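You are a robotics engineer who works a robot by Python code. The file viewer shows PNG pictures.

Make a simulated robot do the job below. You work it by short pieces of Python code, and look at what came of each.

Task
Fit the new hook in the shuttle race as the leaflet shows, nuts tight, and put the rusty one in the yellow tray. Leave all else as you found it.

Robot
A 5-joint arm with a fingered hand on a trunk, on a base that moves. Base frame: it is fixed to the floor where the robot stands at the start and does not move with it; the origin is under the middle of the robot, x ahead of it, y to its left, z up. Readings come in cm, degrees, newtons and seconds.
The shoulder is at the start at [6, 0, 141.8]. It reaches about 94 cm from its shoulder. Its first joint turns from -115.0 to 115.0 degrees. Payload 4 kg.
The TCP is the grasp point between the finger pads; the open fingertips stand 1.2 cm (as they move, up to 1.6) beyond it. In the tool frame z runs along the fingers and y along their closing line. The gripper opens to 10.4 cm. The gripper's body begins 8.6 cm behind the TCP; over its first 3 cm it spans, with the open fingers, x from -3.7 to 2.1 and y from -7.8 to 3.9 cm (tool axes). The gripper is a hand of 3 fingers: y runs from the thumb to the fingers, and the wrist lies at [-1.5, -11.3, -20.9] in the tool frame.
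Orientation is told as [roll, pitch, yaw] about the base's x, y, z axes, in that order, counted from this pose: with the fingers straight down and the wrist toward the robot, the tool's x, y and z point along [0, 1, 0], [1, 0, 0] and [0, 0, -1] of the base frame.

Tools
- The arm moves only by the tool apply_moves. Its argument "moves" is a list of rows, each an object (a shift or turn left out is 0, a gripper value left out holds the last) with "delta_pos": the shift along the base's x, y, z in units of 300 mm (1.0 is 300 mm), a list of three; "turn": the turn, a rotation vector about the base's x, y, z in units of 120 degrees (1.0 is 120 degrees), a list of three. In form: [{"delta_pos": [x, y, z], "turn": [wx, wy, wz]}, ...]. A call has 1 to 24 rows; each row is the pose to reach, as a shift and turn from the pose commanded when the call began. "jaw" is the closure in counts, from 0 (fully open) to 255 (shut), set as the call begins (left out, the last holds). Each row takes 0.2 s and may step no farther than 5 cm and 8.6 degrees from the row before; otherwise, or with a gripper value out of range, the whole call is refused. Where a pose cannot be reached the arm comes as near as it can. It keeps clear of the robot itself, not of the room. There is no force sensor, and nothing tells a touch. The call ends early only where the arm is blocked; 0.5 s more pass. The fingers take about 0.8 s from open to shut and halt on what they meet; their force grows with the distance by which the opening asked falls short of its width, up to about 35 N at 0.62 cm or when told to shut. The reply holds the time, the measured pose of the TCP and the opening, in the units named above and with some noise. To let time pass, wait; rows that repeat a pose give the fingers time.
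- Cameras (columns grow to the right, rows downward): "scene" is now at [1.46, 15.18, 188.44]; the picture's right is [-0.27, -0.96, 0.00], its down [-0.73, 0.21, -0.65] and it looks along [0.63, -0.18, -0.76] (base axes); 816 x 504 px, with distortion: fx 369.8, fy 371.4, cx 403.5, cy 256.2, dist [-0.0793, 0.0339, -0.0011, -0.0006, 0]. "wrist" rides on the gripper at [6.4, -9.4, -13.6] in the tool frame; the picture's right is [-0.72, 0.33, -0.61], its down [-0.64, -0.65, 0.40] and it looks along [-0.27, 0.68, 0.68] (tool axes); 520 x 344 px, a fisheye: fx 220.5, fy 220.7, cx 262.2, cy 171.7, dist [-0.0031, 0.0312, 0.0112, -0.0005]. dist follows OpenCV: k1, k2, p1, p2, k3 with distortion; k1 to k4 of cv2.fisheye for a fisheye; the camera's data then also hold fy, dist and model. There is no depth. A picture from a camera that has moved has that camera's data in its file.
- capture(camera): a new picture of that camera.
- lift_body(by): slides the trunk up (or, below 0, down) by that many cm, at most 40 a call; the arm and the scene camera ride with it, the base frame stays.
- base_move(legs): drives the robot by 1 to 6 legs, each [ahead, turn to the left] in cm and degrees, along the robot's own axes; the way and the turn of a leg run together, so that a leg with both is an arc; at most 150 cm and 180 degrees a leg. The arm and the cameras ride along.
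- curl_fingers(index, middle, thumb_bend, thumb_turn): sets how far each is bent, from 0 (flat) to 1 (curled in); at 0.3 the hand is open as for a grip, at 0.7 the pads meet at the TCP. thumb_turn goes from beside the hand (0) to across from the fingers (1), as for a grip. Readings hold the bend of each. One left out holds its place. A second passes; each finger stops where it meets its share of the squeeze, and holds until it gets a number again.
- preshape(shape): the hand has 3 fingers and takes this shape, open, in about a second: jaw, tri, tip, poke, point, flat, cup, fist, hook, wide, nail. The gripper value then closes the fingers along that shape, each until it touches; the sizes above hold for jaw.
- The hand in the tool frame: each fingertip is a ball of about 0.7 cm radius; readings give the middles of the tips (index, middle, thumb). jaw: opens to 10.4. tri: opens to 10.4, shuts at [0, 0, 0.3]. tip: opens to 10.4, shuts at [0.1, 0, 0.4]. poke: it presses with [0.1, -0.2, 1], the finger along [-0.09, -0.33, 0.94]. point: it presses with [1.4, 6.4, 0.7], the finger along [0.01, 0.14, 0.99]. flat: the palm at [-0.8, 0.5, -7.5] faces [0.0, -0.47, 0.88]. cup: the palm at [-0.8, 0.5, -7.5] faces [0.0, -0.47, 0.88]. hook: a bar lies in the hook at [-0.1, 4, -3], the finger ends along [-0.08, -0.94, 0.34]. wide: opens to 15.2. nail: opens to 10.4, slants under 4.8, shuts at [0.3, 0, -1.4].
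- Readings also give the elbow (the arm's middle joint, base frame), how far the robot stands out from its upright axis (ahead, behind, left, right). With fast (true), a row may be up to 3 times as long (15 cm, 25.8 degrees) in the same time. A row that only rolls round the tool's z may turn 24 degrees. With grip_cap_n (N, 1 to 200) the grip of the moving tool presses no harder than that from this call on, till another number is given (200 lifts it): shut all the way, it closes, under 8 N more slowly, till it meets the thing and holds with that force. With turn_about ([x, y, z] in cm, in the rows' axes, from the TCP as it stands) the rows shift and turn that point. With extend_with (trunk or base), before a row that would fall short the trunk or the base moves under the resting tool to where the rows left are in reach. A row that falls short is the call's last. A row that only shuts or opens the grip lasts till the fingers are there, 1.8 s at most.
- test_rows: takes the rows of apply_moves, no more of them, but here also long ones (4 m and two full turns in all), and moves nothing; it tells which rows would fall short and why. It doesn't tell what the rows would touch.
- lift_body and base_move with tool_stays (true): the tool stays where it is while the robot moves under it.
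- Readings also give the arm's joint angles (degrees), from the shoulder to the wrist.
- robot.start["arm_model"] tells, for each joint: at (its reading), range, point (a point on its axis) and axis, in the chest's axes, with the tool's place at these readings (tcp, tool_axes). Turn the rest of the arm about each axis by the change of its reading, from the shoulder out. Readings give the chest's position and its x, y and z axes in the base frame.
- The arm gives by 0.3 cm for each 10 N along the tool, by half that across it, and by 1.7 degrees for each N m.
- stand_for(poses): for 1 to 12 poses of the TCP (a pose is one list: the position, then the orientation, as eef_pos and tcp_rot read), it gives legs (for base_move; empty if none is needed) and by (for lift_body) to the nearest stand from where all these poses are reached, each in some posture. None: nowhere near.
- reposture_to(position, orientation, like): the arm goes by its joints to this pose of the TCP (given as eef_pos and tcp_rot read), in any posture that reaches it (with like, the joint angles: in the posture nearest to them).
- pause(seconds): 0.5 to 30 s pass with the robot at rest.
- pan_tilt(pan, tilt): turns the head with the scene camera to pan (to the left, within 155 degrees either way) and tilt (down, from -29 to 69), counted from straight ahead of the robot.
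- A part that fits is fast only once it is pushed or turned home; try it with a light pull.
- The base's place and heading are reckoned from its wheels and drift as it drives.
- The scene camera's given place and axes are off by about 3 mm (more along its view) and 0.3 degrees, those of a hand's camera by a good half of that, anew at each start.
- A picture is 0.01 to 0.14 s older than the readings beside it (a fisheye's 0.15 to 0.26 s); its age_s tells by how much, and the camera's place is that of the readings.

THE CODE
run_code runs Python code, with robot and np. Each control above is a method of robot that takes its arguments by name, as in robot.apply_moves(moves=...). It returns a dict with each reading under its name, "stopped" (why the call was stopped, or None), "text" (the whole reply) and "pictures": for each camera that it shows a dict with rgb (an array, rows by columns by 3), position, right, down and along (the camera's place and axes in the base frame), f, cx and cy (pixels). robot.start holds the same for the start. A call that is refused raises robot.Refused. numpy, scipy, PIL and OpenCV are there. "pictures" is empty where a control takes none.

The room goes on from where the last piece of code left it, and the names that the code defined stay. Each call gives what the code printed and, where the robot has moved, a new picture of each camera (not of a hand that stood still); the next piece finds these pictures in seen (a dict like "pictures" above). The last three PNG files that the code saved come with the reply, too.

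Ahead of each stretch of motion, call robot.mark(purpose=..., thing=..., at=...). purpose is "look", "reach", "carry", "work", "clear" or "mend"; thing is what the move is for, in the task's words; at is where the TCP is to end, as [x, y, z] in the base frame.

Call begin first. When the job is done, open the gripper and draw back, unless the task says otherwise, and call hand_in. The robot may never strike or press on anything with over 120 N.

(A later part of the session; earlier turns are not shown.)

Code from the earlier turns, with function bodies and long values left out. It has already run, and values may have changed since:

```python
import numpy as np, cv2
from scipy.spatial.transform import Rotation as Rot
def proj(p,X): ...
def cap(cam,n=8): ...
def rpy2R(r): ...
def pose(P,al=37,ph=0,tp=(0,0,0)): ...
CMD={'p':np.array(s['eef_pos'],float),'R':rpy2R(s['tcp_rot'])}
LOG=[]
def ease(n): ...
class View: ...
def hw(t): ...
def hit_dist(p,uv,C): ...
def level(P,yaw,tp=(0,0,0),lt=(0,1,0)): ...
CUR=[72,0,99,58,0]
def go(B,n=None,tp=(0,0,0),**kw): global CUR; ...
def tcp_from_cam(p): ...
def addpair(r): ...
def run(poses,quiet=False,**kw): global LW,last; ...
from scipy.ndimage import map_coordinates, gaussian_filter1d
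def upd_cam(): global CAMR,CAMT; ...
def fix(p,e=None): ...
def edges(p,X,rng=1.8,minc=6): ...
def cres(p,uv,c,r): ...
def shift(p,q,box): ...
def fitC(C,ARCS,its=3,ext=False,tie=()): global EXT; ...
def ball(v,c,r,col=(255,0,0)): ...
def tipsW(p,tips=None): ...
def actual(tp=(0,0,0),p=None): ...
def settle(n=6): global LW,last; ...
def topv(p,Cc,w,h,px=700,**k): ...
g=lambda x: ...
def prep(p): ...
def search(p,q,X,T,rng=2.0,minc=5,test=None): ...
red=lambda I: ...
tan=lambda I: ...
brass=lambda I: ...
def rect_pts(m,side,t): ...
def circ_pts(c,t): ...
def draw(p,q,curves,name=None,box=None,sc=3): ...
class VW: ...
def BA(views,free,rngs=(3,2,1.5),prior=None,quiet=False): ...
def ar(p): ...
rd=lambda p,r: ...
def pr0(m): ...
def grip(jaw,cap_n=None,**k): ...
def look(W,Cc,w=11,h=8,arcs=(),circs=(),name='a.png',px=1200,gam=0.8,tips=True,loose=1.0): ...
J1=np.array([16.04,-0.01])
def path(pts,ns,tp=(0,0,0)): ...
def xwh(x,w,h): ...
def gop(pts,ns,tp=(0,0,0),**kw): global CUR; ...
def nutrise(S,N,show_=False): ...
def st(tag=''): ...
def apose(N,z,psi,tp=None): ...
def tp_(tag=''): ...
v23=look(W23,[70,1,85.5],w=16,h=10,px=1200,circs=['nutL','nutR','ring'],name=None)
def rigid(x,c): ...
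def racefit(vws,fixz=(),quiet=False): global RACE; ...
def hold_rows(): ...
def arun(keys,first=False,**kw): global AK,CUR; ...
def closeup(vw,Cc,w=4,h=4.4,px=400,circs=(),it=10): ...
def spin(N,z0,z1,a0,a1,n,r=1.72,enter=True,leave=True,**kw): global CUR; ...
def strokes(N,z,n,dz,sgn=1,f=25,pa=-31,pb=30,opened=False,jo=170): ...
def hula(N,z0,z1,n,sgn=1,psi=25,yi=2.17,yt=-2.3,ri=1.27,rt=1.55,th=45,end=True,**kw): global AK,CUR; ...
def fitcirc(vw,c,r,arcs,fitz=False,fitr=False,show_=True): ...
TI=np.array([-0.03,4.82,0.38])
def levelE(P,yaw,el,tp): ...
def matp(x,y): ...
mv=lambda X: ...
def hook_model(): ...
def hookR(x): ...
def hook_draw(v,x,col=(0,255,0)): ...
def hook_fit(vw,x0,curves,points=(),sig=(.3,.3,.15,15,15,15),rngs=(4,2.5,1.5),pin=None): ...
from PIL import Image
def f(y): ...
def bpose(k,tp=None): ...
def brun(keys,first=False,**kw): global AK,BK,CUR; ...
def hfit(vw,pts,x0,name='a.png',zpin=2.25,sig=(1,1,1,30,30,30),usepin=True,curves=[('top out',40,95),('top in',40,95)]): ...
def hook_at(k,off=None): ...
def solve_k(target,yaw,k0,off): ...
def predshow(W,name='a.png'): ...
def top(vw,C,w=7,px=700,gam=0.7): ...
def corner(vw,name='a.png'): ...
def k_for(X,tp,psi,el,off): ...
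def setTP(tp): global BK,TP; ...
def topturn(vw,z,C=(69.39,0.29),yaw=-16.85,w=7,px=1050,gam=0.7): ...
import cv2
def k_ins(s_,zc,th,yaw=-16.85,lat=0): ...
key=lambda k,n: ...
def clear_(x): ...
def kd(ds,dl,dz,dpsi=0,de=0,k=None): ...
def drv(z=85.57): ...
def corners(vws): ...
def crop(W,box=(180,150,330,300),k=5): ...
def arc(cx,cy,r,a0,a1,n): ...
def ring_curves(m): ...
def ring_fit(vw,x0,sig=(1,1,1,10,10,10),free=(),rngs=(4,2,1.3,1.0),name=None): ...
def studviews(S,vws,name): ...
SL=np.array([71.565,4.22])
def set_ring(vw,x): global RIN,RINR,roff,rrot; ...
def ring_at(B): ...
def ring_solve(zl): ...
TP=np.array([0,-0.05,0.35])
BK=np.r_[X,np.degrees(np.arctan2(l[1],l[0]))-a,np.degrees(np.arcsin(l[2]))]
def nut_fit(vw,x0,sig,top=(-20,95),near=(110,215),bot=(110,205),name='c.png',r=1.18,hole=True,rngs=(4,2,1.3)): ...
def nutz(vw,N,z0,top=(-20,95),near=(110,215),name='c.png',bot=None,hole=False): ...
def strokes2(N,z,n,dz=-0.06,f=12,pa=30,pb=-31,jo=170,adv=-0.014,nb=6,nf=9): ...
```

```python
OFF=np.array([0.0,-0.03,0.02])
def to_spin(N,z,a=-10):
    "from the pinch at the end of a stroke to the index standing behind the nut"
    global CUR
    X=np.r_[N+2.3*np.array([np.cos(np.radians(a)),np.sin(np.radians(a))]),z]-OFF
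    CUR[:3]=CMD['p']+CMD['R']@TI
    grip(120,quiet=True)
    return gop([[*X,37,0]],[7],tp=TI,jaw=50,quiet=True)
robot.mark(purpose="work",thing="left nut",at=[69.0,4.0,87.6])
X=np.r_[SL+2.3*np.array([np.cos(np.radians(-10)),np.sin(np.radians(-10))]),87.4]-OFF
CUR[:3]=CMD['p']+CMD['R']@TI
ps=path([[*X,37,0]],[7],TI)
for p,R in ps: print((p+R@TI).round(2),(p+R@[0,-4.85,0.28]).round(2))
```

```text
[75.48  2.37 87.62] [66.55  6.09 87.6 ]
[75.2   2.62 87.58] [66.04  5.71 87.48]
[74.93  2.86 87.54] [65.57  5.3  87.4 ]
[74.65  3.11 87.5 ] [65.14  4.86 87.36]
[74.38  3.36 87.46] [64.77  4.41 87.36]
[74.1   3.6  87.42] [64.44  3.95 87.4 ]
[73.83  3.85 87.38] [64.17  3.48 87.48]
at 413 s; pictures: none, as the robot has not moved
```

```python
gop([[*X,37,0]],[7],tp=TI,jaw=50,quiet=True);tp_()
spin(SL,87.36,87.30,-10,-370,22,r=1.40,leave=False,quiet=True);tp_()
spin(SL,87.30,87.25,-10,-370,22,r=1.40,enter=False,leave=False,quiet=True);tp_()
spin(SL,87.25,87.20,-10,-370,22,r=1.40,enter=False,leave=True,quiet=True);tp_()
W93=settle(10);v93=look(W93,[70.8,2.5,87.0],w=11,h=8,name='a.png',tips=False);n93=nutz(v93,SL,87.45,top=(-90,95),near=(100,230))
x93,_=ring_fit(v93,[69.45,0.24,86.03,0,0,-16.8],sig=(1,1,.03,.3,.3,1),rngs=(2,1.3,1.0))
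```

```text
open 8.41 [[0.04, 4.82, 0.41], [-0.06, -4.93, 0.17]] pos err [-0.04 -0.16 -0.02] rot err [ 0.   -0.1  -0.05]
 open 8.44 [[-0.11, 4.92, 0.46], [-0.06, -4.93, 0.17]] pos err [ 0.12  0.02 -0.07] rot err [-0.29 -0.21  0.25]
 open 8.74 [[-0.11, 4.92, 0.46], [-0.06, -4.93, 0.17]] pos err [0.01 0.07 0.01] rot err [ 0.   -0.1  -0.05]
 open 8.59 [[-0.04, 4.88, 0.44], [-0.06, -4.93, 0.17]] pos err [ 0.04 -0.11  0.05] rot err [ 0.   -0.1   0.07]
tool [69.22  3.58 87.57] [-0.08 -0.1   2.43] d [ 0.1  -0.    0.03 -0.   -0.03 -0.02] off cmd [ 0.11 -0.08  0.01] rms 0.16
nut [71.568, 4.224, 87.385, 2.52, 0.615] +- [0.03, 0.01, 0.03, 0.96, 0.93] bottom [71.55  4.28 86.12] pinch pt in tool [0.55 2.37 0.39]
ring [69.317, 0.363, 86.205, -0.052, 0.133, -16.705] +- [0.04, 0.03, 0.05, 0.27, 0.32, 0.39] med 0.77 {}
   holes L [71.45  4.33 86.2 ] R [68.91 -4.13 86.21]
at 430 s; pictures: scene, wrist, a.png, c.png
```

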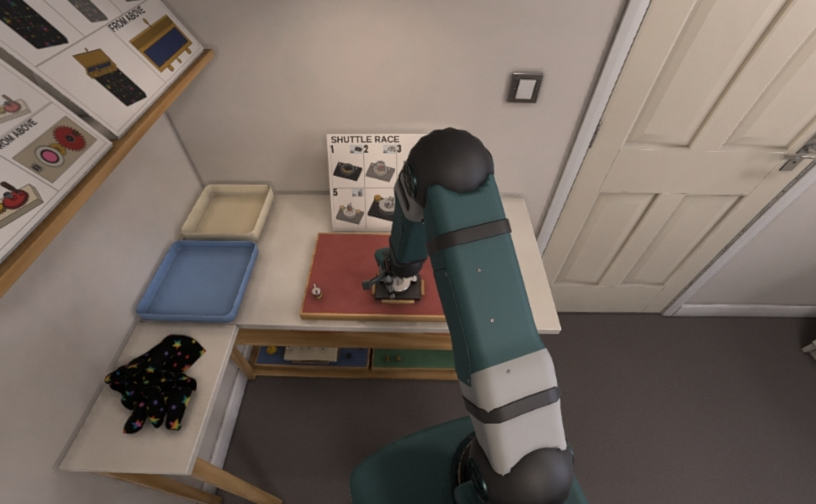

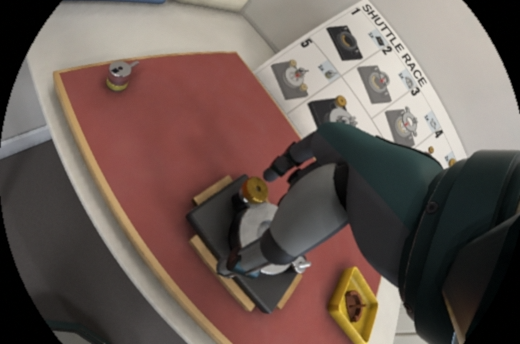

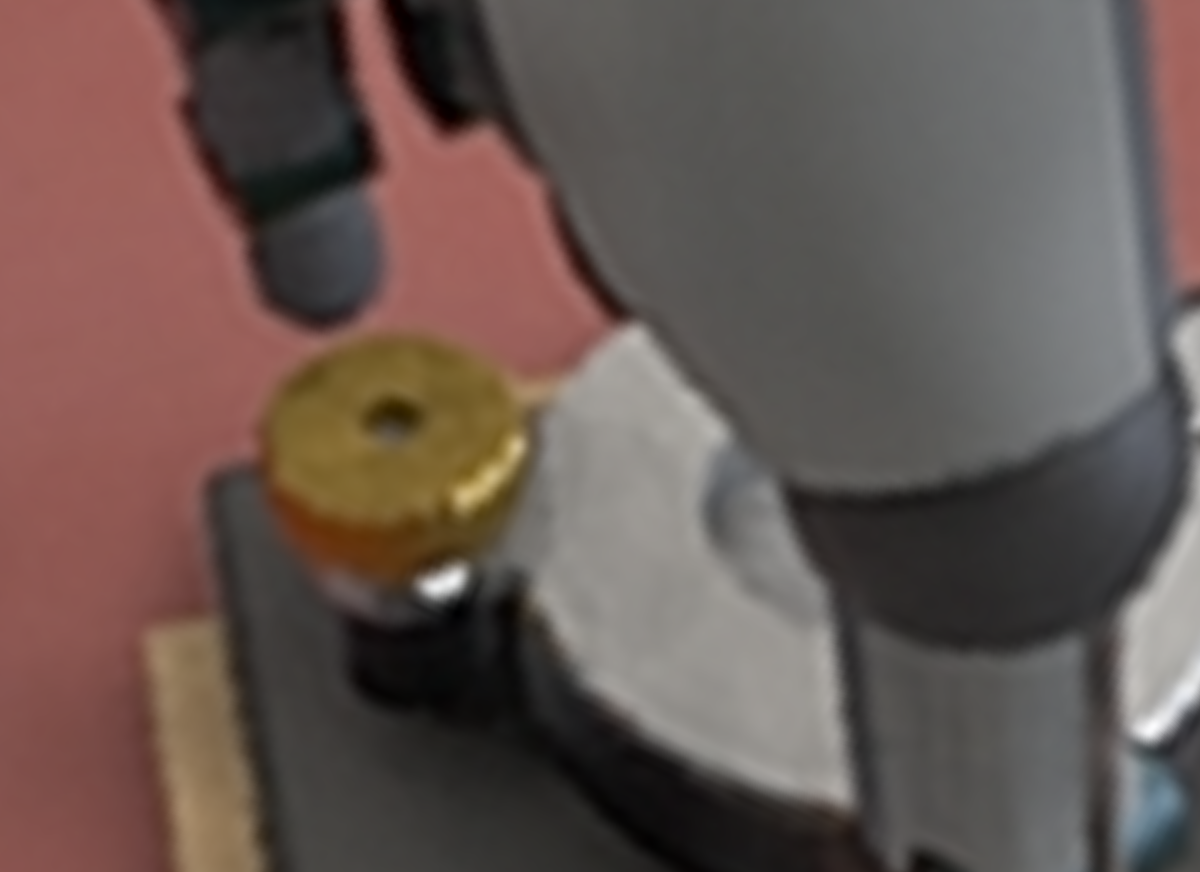

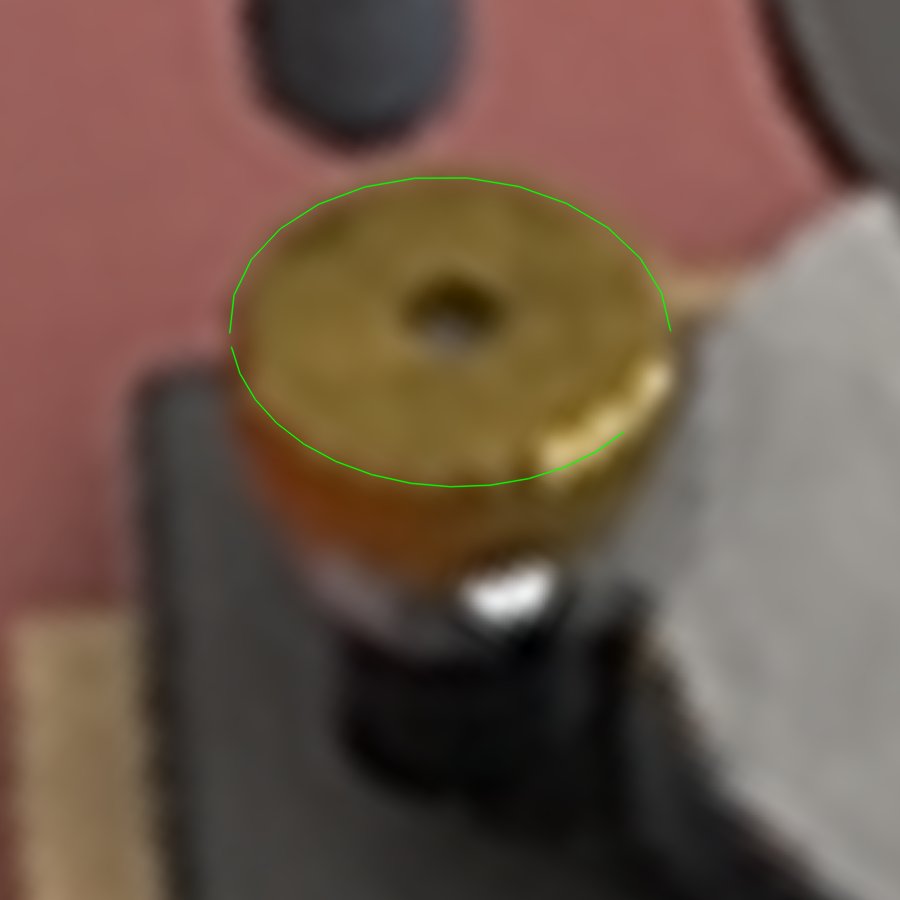

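```python
from PIL import ImageDraw
cp93=v93.cam()['position'];L=[]
for i in range(1,48):
    vw=globals().get('v%d'%i)
    if vw is not None and hasattr(vw,'cam'):
        L.append((i,np.linalg.norm(vw.cam()['position']-cp93).round(1)))
print(L)
def montage(items,C,w=3.2,h=3.6,px=300,cols=5,name='t.png'):
    ims=[]
    for lab,vw in items:
        v=View(vw.pic(),C,w,h=h,px=px,gam=0.75);v.dot(C);v.save('t.png');im=Image.open('t.png').convert('RGB');ImageDraw.Draw(im).text((4,4),str(lab),fill=(255,255,255));ims.append(np.array(im))
    while len(ims)%cols: ims.append(np.zeros_like(ims[0]))
    Image.fromarray(np.vstack([np.hstack(ims[i:i+cols]) for i in range(0,len(ims),cols)])).save(name)
sel=[i for i,d in L if d<4.5][:14]
montage([(i,globals()['v%d'%i]) for i in sel]+[(93,v93)],[71.5,4.24,87.35])
```

```text
[(1, np.float64(7.8)), (2, np.float64(5.5)), (3, np.float64(6.3)), (5, np.float64(7.3)), (6, np.float64(7.4)), (7, np.float64(6.1)), (8, np.float64(6.1)), (9, np.float64(13.5)), (10, np.float64(13.7)), (11, np.float64(15.1)), (12, np.float64(15.1)), (13, np.float64(14.0)), (14, np.float64(13.3)), (15, np.float64(13.2)), (16, np.float64(13.3)), (17, np.float64(15.2)), (18, np.float64(13.4)), (19, np.float64(15.3)), (20, np.float64(5.7)), (21, np.float64(4.0)), (22, np.float64(4.3)), (23, np.float64(4.3)), (24, np.float64(4.8)), (25, np.float64(0.4)), (26, np.float64(0.4)), (27, np.float64(4.1)), (28, np.float64(4.8)), (29, np.float64(0.4)), (30, np.float64(0.5)), (31, np.float64(1.1)), (32, np.float64(3.4)), (33, np.float64(3.3)), (34, np.float64(2.9)), (35, np.float64(1.7)), (36, np.float64(9.3)), (37, np.float64(9.3)), (38, np.float64(7.9)), (39, np.float64(6.5)), (40, np.float64(6.4)), (41, np.float64(6.2)), (42, np.float64(6.2)), (43, np.float64(6.2)), (44, np.float64(7.8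)), (45, np.float64(7.5)), (47, np.float64(12.9))]
at 430 s; pictures: t.png
```

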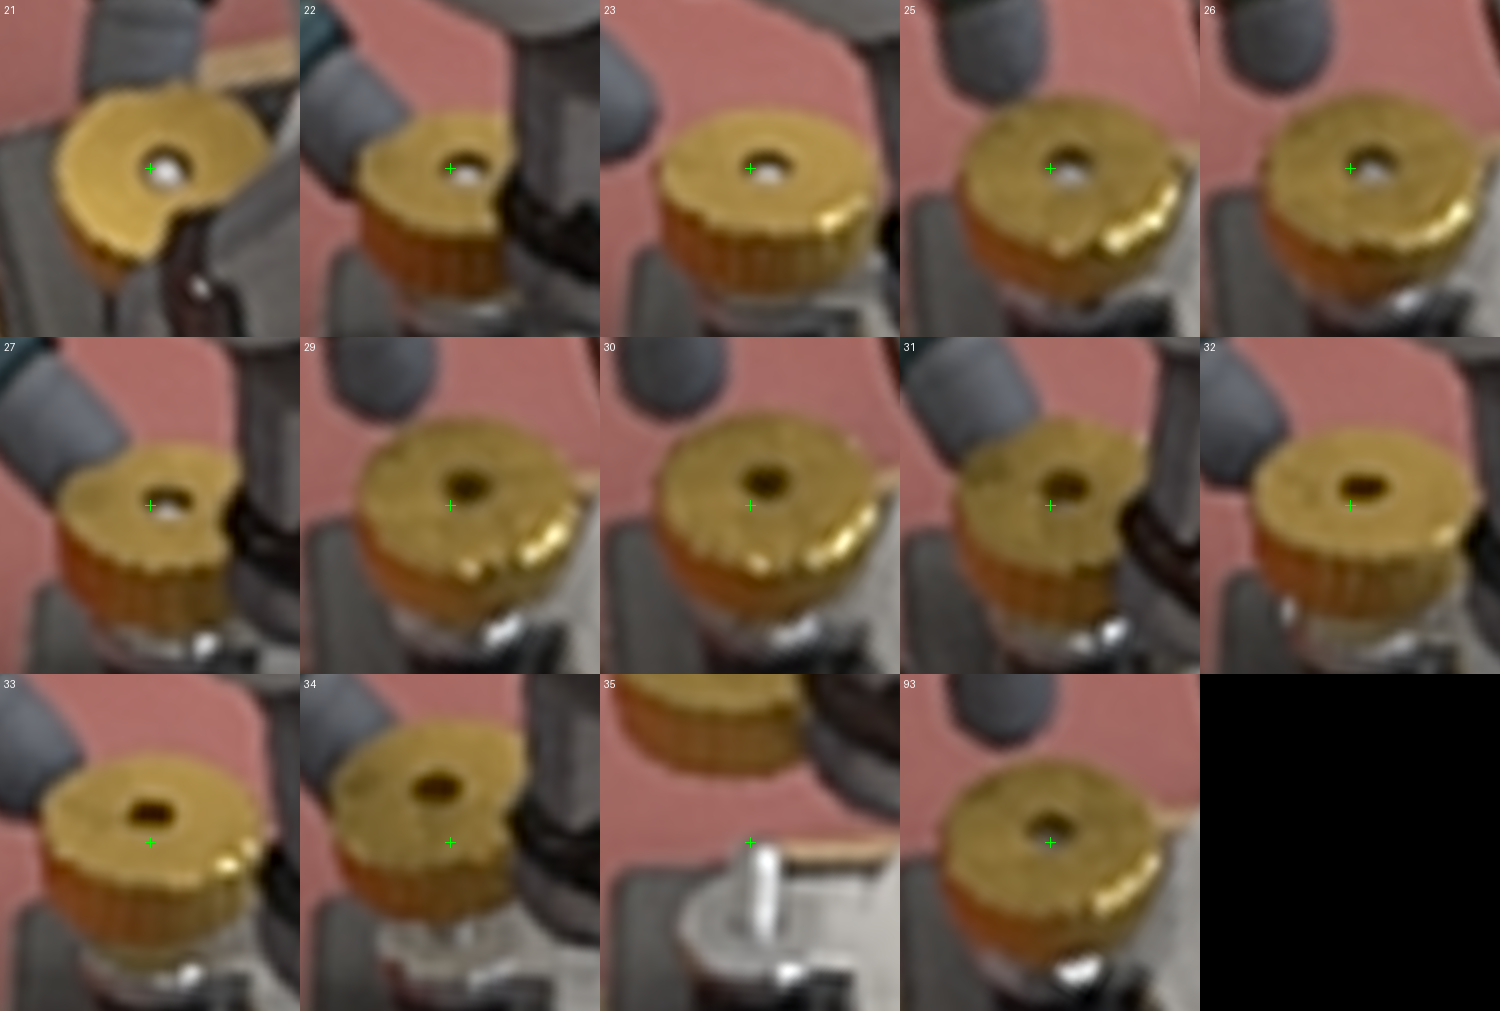

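```python
robot.mark(purpose="work",thing="left nut",at=[69.1,3.7,87.5])
spin(SL,87.20,87.16,-10,-370,22,r=1.40,leave=False,quiet=True);tp_()
spin(SL,87.16,87.13,-10,-370,22,r=1.40,enter=False,leave=True,quiet=True);tp_()
W94=settle(10);v94=look(W94,[70.8,2.5,87.0],w=11,h=8,name=None,tips=False);n94=nutz(v94,SL,87.35,top=(-90,95),near=(100,230),name=None)
montage([(i,globals()['v%d'%i]) for i in (25,26,93,94)],[71.5,4.24,87.35],cols=4,px=380)
```

```text
open 8.55 [[-0.06, 4.94, 0.43], [-0.06, -4.93, 0.17]] pos err [0.04 0.04 0.06] rot err [-0.1   0.1   0.15]
 open 8.5 [[-0.03, 4.77, 0.43], [-0.06, -4.93, 0.17]] pos err [-0.06 -0.13  0.17] rot err [-0.19 -0.21  0.07]
tool [69.12  3.55 87.55] [-0.23 -0.2   2.49] d [ 0.08  0.03 -0.04 -0.   -0.01  0.03] off cmd [ 0.01 -0.11  0.06] rms 0.12
nut [71.561, 4.199, 87.276, 2.839, -0.603] +- [0.03, 0.02, 0.03, 1.18, 0.73] bottom [71.57  4.26 86.01] pinch pt in tool [0.55 2.47 0.48]
at 441 s; pictures: scene, wrist, t.png
```

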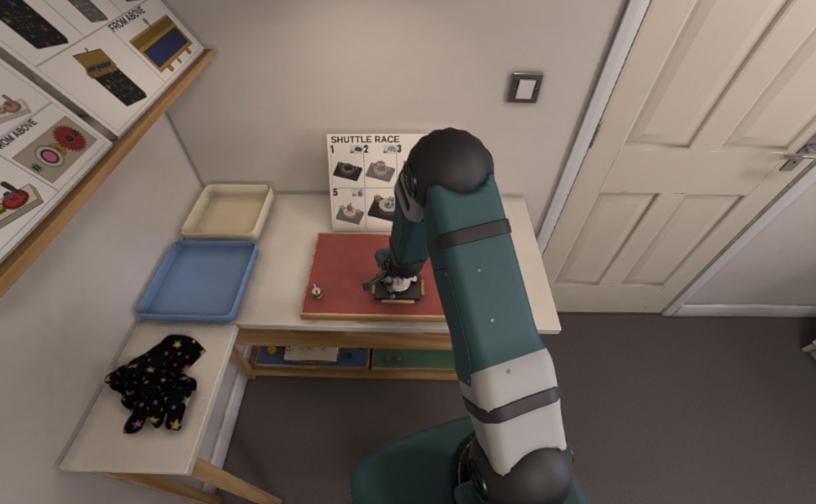

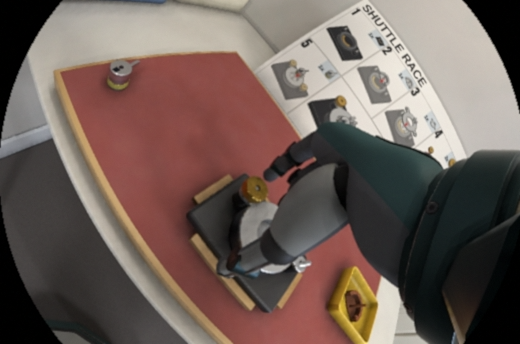

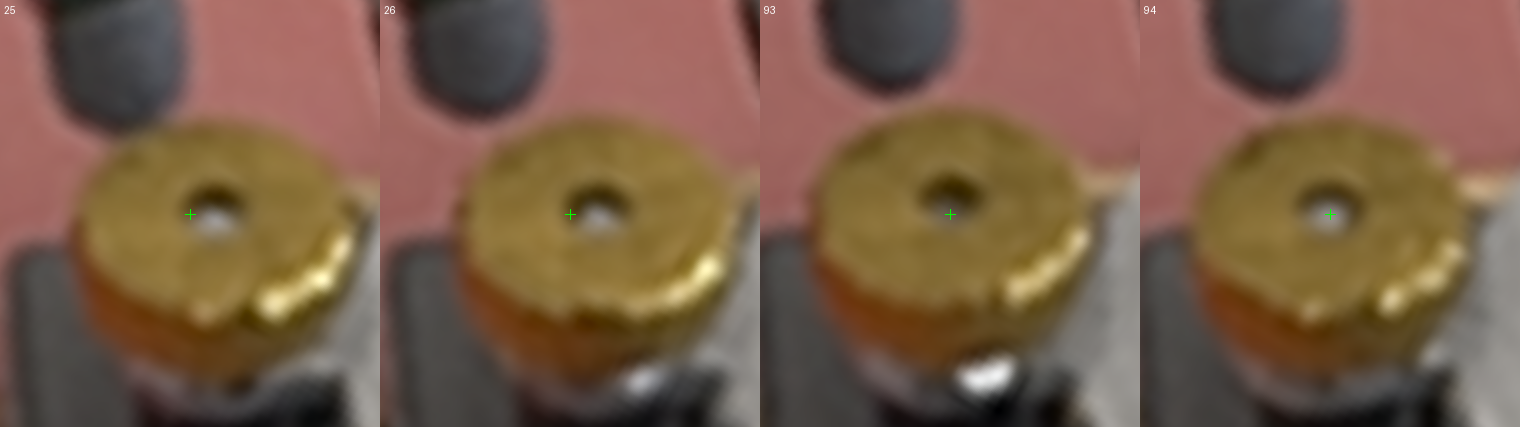

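```python
def syncBK():
    global BK
    X=CMD['p']+CMD['R']@TP+OFF;l=CMD['R'][:,1];a=np.degrees(np.arctan2(*((X-OFF)[:2]-J1)[::-1]))
    BK=np.r_[X,np.degrees(np.arctan2(l[1],l[0]))-a,np.degrees(np.arcsin(l[2]))];P,o=bpose(BK);assert np.linalg.norm(pose(P,*o,TP)[0]-CMD['p'])<0.02
OFF=np.array([0.01,-0.05,0.02]);syncBK()
NLp=SL+[-0.02,0.0]
robot.mark(purpose="work",thing="left nut",at=[71.4,4.15,87.4])
brun([(NLp,87.12,30,0,6)],quiet=True)
grip(255,25,quiet=True);tp_('shut')
Wa=cap('wrist',4)
brun([(NLp,87.10,0,0,5)],quiet=True);tp_('mid')
brun([(NLp,87.09,-30,0,5)],quiet=True);tp_('end')
W95=settle(10);v95=look(W95,[71.56,4.22,87.0],w=7,h=6,name='a.png',tips=False);tp_()
```

```text
shut open 1.6 [[0.11, 1.51, 0.38], [-0.13, -1.6, 0.29]] pos err [ 0.07 -0.24  0.01] rot err [ 0.03 -0.1  -0.31]
mid open 1.54 [[-0.09, 1.38, 0.32], [-0.37, -1.65, 0.23]] pos err [ 0.05 -0.33 -0.03] rot err [-0.17 -0.21  0.09]
end open 1.62 [[-0.03, 1.54, 0.41], [-0.26, -1.67, 0.16]] pos err [-0.03 -0.34 -0.01] rot err [-0.24 -0.22  0.09]
tool [71.27  3.87 87.39] [ 22.01  -0.26 -25.42] d [0.   0.06 0.04 0.05 0.05 0.06] off cmd [-0.1  -0.29  0.01] rms 0.14
 open 1.62 [[-0.03, 1.54, 0.41], [-0.19, -1.66, 0.21]] pos err [-0.05 -0.38 -0.03] rot err [-0.24 -0.22  0.09]
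at 450 s; pictures: scene, wrist, a.png
```

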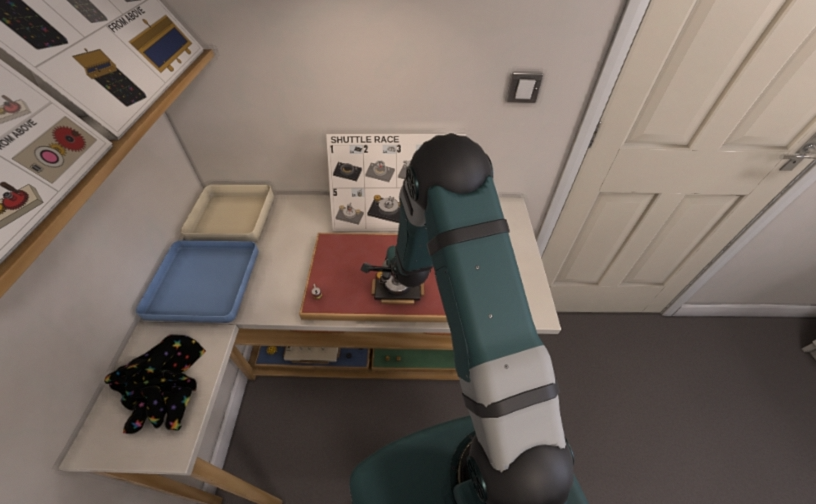

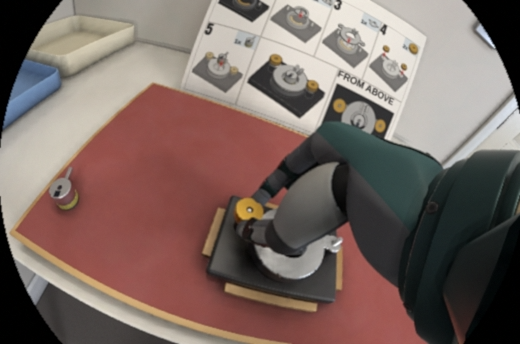

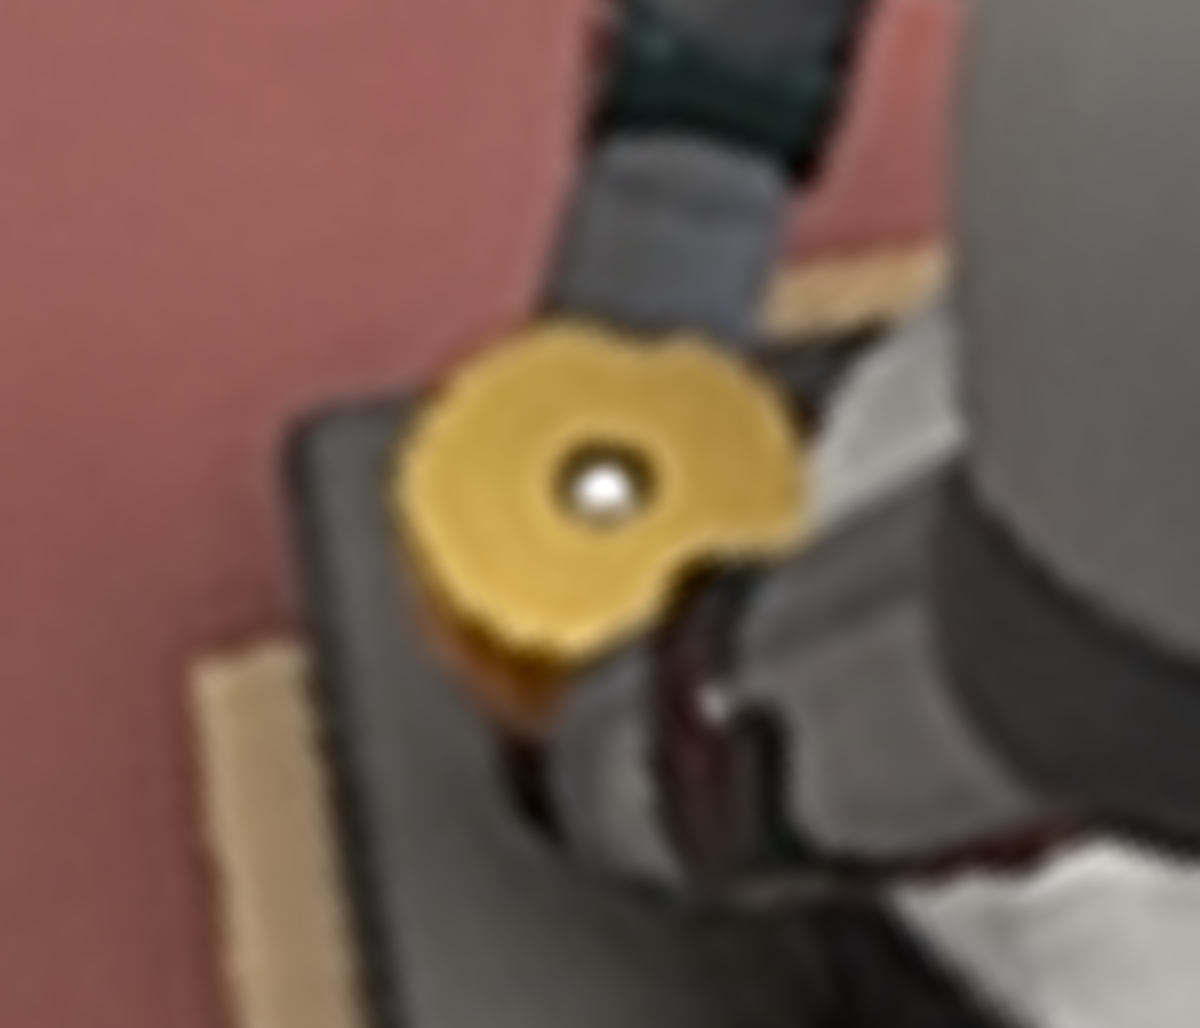

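```python
for e in LOG:
    if isinstance(e,dict): continue
    r,p,R=e[0],e[1],e[2]
    if r['opening']<2.6 and (60<r['time']<235 or r['time']>396):
        l=R[:,1];t=np.array(r['fingertips'])
        print(round(r['time'],1),'y',p[1].round(1),'yaw',np.degrees(np.arctan2(l[1],l[0])).round(0),'open',r['opening'],'ix',t[0,0],'tx',t[2,0],'diff',round(t[0,0]-t[2,0],2),'perr',np.round(np.array(r['eef_pos'])-p,2),'rerr',Rot.from_matrix(rpy2R(r['tcp_rot'])@R.T).as_rotvec(degrees=True).round(2))
montage([(i,globals()['v%d'%i]) for i in (20,21,24,28,91,95)],[71.5,4.24,87.35],cols=3,px=450)
```

```text
69.2 y 6.5 yaw 175.0 open 2.12 ix 0.72 tx 4.2 diff -3.48 perr [-0.03  0.03  0.13] rerr [ 0.01  0.1  -0.01]
79.4 y 4.0 yaw -22.0 open 1.46 ix 0.12 tx -0.03 diff 0.15 perr [-0.11 -0.07 -0.01] rerr [-0.11  0.04  0.02]
82.6 y 4.3 yaw 32.0 open 1.38 ix -0.02 tx 0.05 diff -0.07 perr [0.04 0.01 0.09] rerr [ 0.08  0.17 -0.08]
90.7 y 4.2 yaw 34.0 open 1.31 ix 0.04 tx 0.2 diff -0.16 perr [0.01 0.08 0.13] rerr [-0.05  0.21  0.04]
97.5 y 4.2 yaw 34.0 open 1.58 ix 0.15 tx 0.16 diff -0.01 perr [0.07 0.03 0.15] rerr [ 0.15 -0.26 -0.16]
103.9 y 4.2 yaw 34.0 open 1.52 ix 0.01 tx 0.17 diff -0.16 perr [0.09 0.07 0.03] rerr [0.01 0.13 0.04]
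121.1 y 4.1 yaw 32.0 open 1.99 ix 0.06 tx 0.1 diff -0.04 perr [-0.03 -0.01 -0.16] rerr [ 0.01 -0.11  0.06]
122.5 y 4.1 yaw 32.0 open 1.92 ix 0.04 tx 0.05 diff -0.01 perr [-0.04 -0.05  0.13] rerr [ 0.07 -0.19  0.06]
129.2 y 4.1 yaw 34.0 open 1.43 ix 0.01 tx 0.24 diff -0.23 perr [0.05 0.17 0.14] rerr [-0.08  0.07  0.06]
135.8 y 4.1 yaw 34.0 open 1.48 ix -0.01 tx 0.1 diff -0.11 perr [-0.01  0.09  0.01] rerr [ 0.04 -0.1   0.16]
142.4 y 4.1 yaw 34.0 open 1.43 ix 0.08 tx 0.18 diff -0.1 perr [0.09 0.04 0.17] rerr [-0.16  0.01  0.16]
149.1 y 4.1 yaw 34.0 open 1.53 ix -0.03 tx 0.03 diff -0.06 perr [0.17 0.13 0.04] rerr [-0.16  0.01  0.26]
155.8 y 4.1 yaw 34.0 open 1.63 ix 0.0 tx 0.19 diff -0.19 perr [0.06 0.05 0.07] rerr [-0.1  -0.07  0.06]
162.4 y 4.1 yaw 34.0 open 1.54 ix -0.03 tx 0.18 diff -0.21 perr [0.08 0.1  0.12] rerr [ 0.12 -0.04  0.06]
188.8 y 4.1 yaw 16.0 open 1.73 ix 0.01 tx -0.03 diff 0.04 perr [-0.12 -0.03 -0.21] rerr [ 0.2  -0.05 -0.36]
190.1 y 4.1 yaw 16.0 open 1.69 ix 0.01 tx -0.03 diff 0.04 perr [-0.   -0.1   0.04] rerr [ 0.23 -0.14 -0.36]
204.9 y 4.3 yaw 29.0 open 1.8 ix 0.14 tx -0.09 diff 0.23 perr [ 0.09 -0.13  0.09] rerr [-0.08 -0.05 -0.  ]
206.7 y 4.3 yaw 29.0 open 1.8 ix 0.14 tx 0.06 diff 0.08 perr [-0.03 -0.05  0.07] rerr [-0.08 -0.05 -0.1 ]
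209.5 y 13.2 yaw 38.0 open 1.81 ix 0.14 tx 0.06 diff 0.08 perr [-0.14 -0.02  0.03] rerr [-0.01 -0.14  0.03]
210.4 y 13.2 yaw 38.0 open 1.81 ix 0.14 tx 0.02 diff 0.12 perr [-0.15 -0.01  0.12] rerr [ 0.05 -0.21  0.13]
221.1 y -4.2 yaw 23.0 open 1.86 ix -0.05 tx 0.09 diff -0.14 perr [ 0.11 -0.05 -0.13] rerr [-0.02 -0.12  0.02]
396.7 y 4.2 yaw 30.0 open 1.78 ix -0.04 tx -0.03 diff -0.01 perr [-0.02 -0.05  0.05] rerr [ 0.02 -0.26 -0.02]
399.2 y 4.2 yaw -26.0 open 1.8 ix -0.04 tx -0.09 diff 0.05 perr [-0.15 -0.1   0.1 ] rerr [ 0.1  -0.25 -0.18]
405.3 y 4.2 yaw -27.0 open 1.77 ix 0.08 tx -0.11 diff 0.19 perr [-0.12 -0.1  -0.09] rerr [ 0.08 -0.04 -0.22]
411.2 y 4.2 yaw -27.0 open 1.59 ix 0.1 tx 0.03 diff 0.07 perr [-0.1  -0.08  0.01] rerr [ 0.04 -0.13 -0.12]
412.3 y 4.2 yaw -27.0 open 1.51 ix 0.11 tx 0.03 diff 0.08 perr [-0.14 -0.2  -0.25] rerr [-0.01  0.   -0.12]
446.4 y 4.3 yaw 34.0 open 1.6 ix 0.11 tx -0.13 diff 0.24 perr [ 0.07 -0.24  0.01] rerr [ 0.03 -0.1  -0.31]
447.8 y 4.2 yaw 4.0 open 1.54 ix -0.09 tx -0.37 diff 0.28 perr [ 0.05 -0.33 -0.03] rerr [-0.17 -0.21  0.09]
449.2 y 4.2 yaw -26.0 open 1.62 ix -0.03 tx -0.26 diff 0.23 perr [-0.03 -0.34 -0.01] rerr [-0.24 -0.22  0.09]
at 450 s; pictures: t.png
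```

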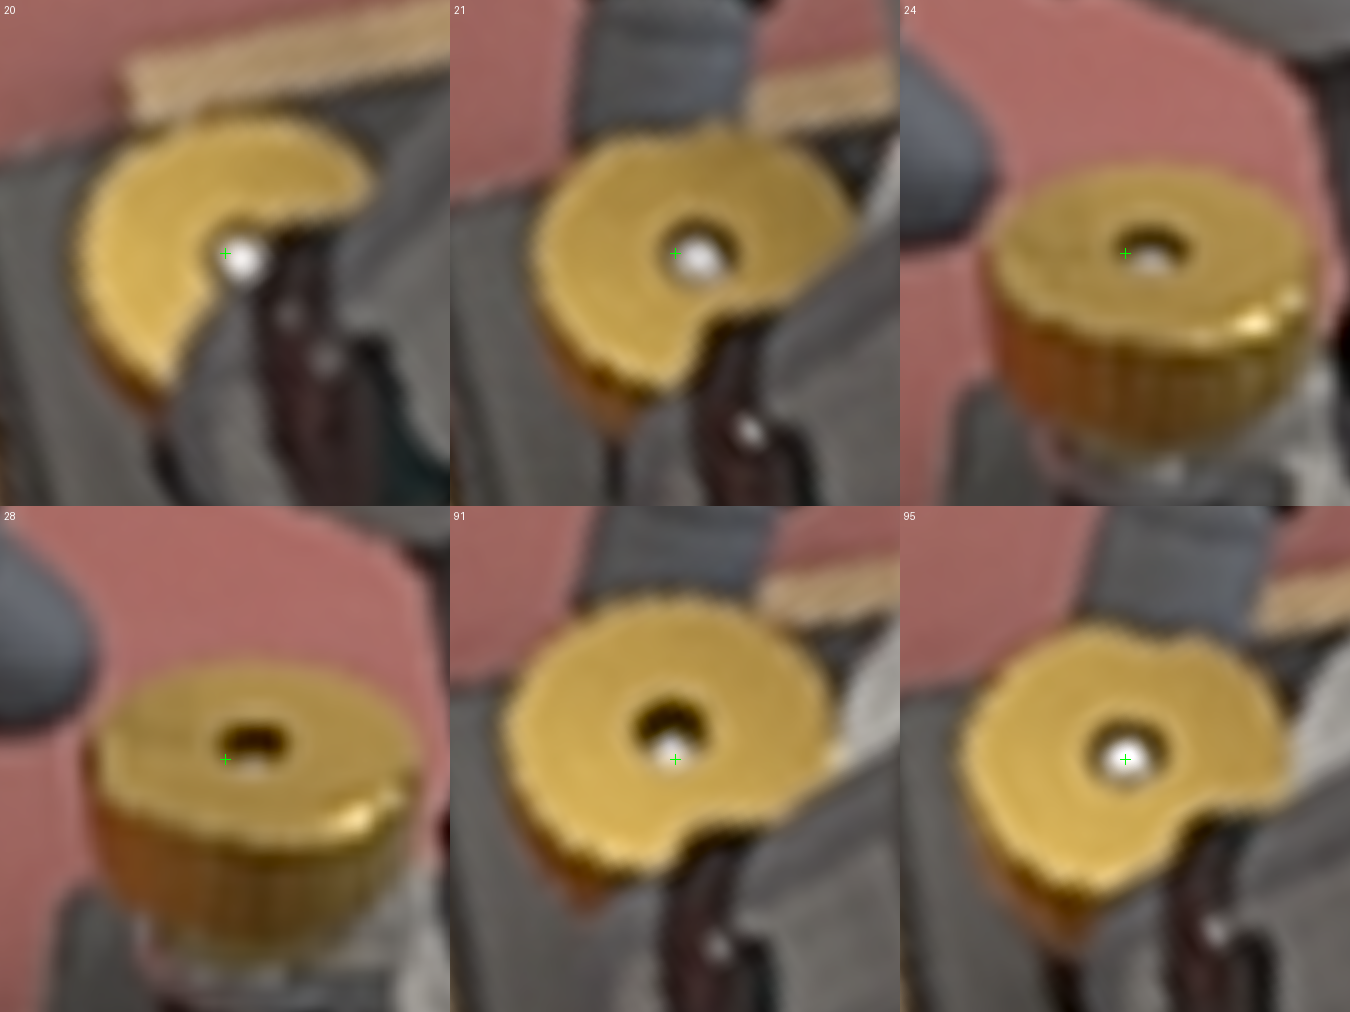

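```python
setTP([0.0,0.10,0.35]);NLp=SL+[-0.01,0.06]
def firm(N,z,f,name=None):
    brun([(N,z,30,0,6)],first=True,jaw=170,quiet=True)
    W=settle(10);vw=look(W,[*N,87.0],name=None,tips=False)
    grip(255,f,quiet=True);tp_('shut')
    brun([(N,z-0.02,-30,0,10)],quiet=True);tp_('end')
    return vw
robot.mark(purpose="work",thing="left nut",at=[71.4,4.15,87.4])
v96=firm(NLp,87.1,30)
W97=settle(10);v97=look(W97,[71.56,4.22,87.0],w=7,h=6,name='a.png',tips=False);tp_()
montage([(i,globals()['v%d'%i]) for i in (23,96,95,97)],[71.5,4.24,87.35],cols=4,px=380)
```

```text
check [-0. -0. -0.]
tool [71.37  4.28 87.37] [-24.8    0.14  34.61] d [-0.05  0.01 -0.04 -0.   -0.01  0.01] off cmd [-0.01 -0.11 -0.03] rms 0.17
shut open 2.01 [[-0.02, 1.45, 0.35], [0.04, -1.73, 0.25]] pos err [ 0.13 -0.18  0.04] rot err [-0.19 -0.01 -0.07]
end open 1.71 [[0.09, 1.36, 0.31], [-0.22, -1.6, 0.21]] pos err [-0.23 -0.33 -0.1 ] rot err [-0.23 -0.11  0.13]
tool [71.33  3.99 87.4 ] [ 21.98  -0.26 -25.38] d [ 0.05 -0.    0.02  0.01  0.05  0.02] off cmd [-0.07 -0.27  0.02] rms 0.13
 open 1.71 [[0.09, 1.36, 0.31], [-0.1, -1.63, 0.17]] pos err [-0.12 -0.29  0.07] rot err [-0.27 -0.2   0.13]
at 457 s; pictures: scene, wrist, a.png, t.png
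```

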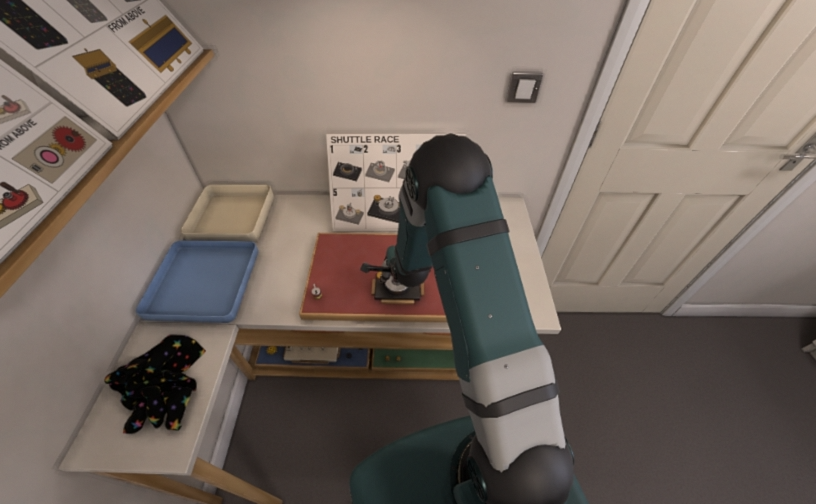

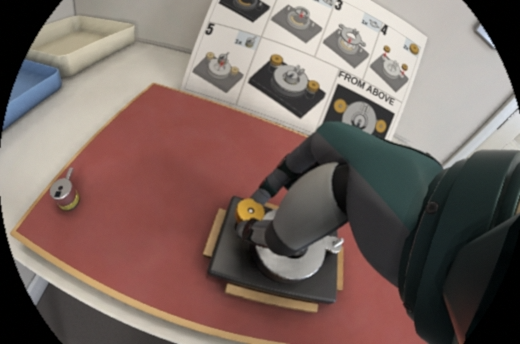

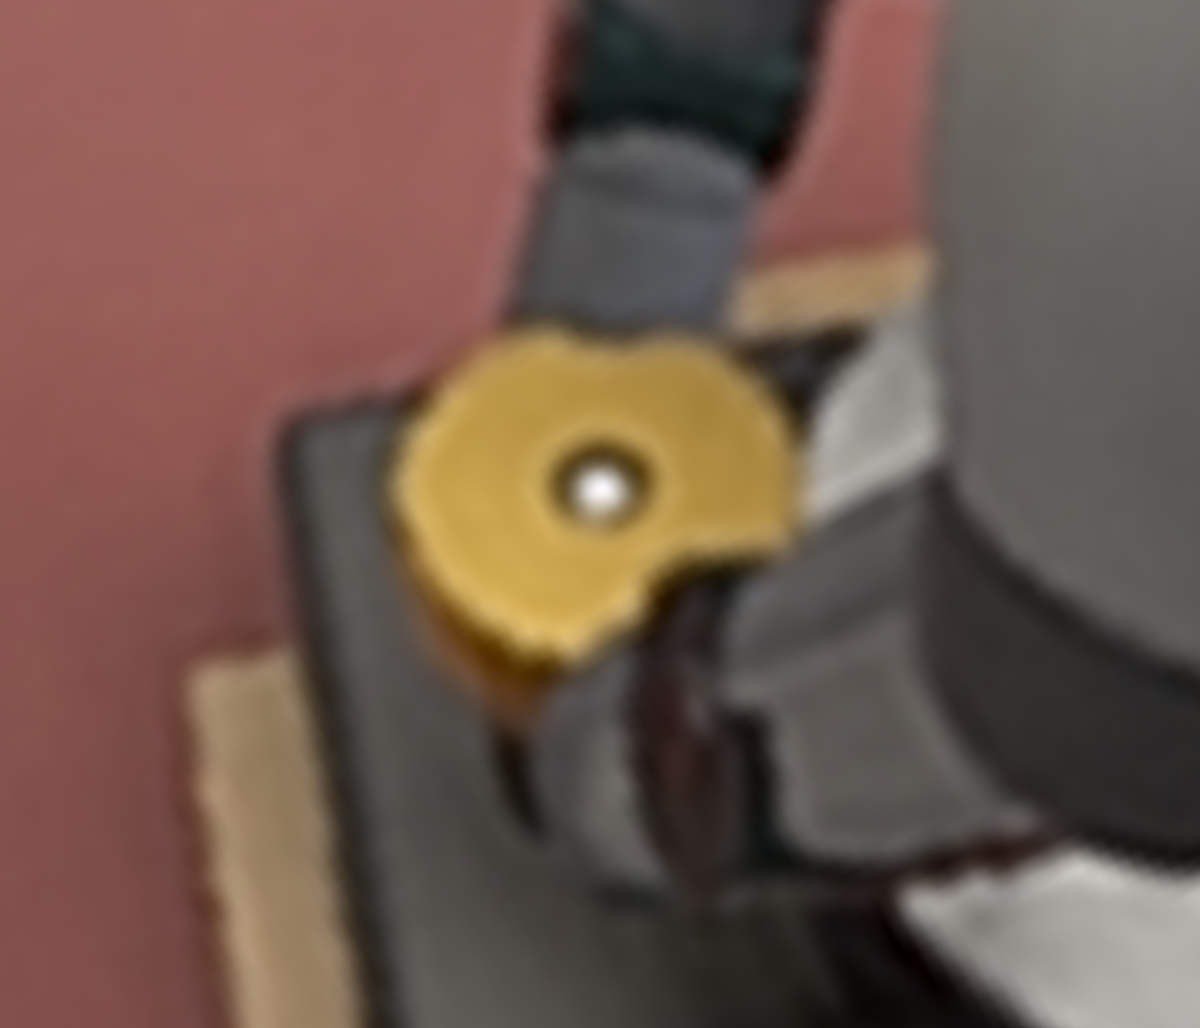

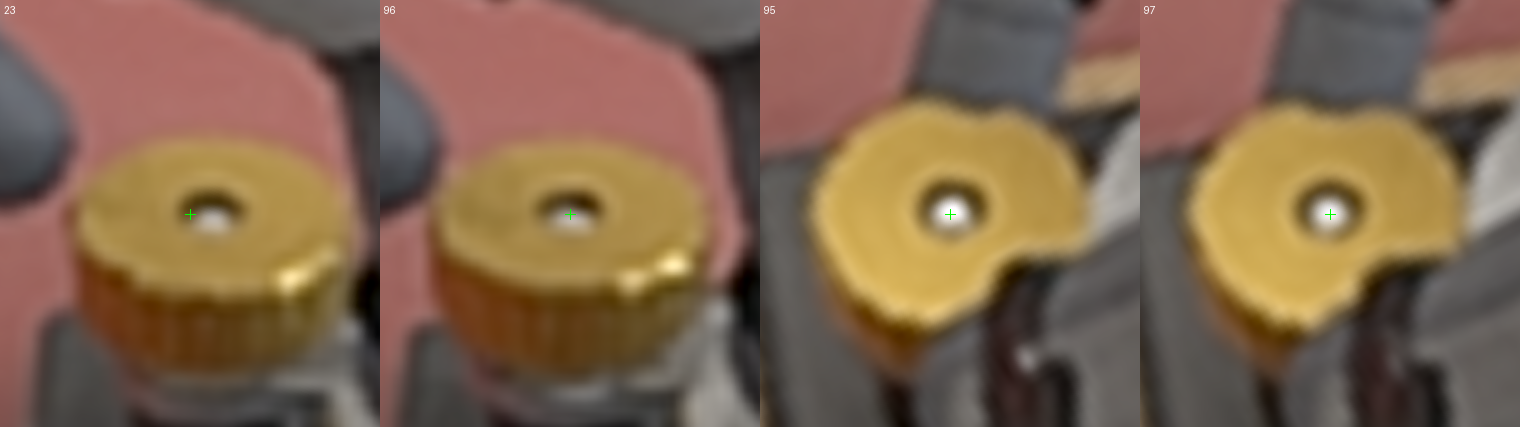

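```python
brun([(NLp,87.1,30,0,6)],first=True,jaw=170,quiet=True)
W98=settle(16);v98=look(W98,[*NLp,87.0],name=None,tips=False)
def knurl(vws,N,z0=87.3,name='a.png'):
    import matplotlib;matplotlib.use('Agg');import matplotlib.pyplot as plt
    fig,ax=plt.subplots(len(vws)+1,1,figsize=(12,2.2*(len(vws)+1)))
    for j,vw in enumerate(vws):
        n=nut_fit(vw,[N[0],N[1],z0,0,0],(.1,.1,.03,.3,.3),top=(-60,95),near=(100,240),bot=None,hole=False,name=None)
        q=vw.cam();az=np.degrees(np.arctan2(n[1]-q['position'][1],n[0]-q['position'][0]))
        if j==0: az0=az
        a=np.radians(az0+np.linspace(110,250,281));zs=n[2]-np.linspace(-0.1,0.8,46)
        X=np.stack([n[0]+1.18*np.cos(a)[None]+0*zs[:,None],n[1]+1.18*np.sin(a)[None]+0*zs[:,None],zs[:,None]+0*a[None]],-1)
        uv=proj(q,X.reshape(-1,3)).reshape(46,281,2).astype(np.float32);im=cv2.remap(vw.p['f32'].astype(np.float32),uv[...,0],uv[...,1],cv2.INTER_LANCZOS4)
        ax[j].imshow(np.clip(im/160,0,1),aspect='auto');g=im[18:38].sum(2).mean(0);g=g-gaussian_filter1d(g,14);ax[-1].plot(np.linspace(110,250,281),g)
    plt.tight_layout();plt.savefig(name);plt.close()
try: knurl([v96,v98,v23],SL)
except Exception as e: print(repr(e))
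montage([(i,globals()['v%d'%i]) for i in (96,98)],[71.5,4.24,87.2],cols=2,px=600)
```

```text
tool [71.37  4.27 87.36] [-24.91   0.07  34.61] d [ 0.07  0.02 -0.06  0.   -0.02  0.02] off cmd [-0.01 -0.13 -0.04] rms 0.18
ModuleNotFoundError("No module named 'matplotlib'")
at 460 s; pictures: scene, wrist, t.png
```

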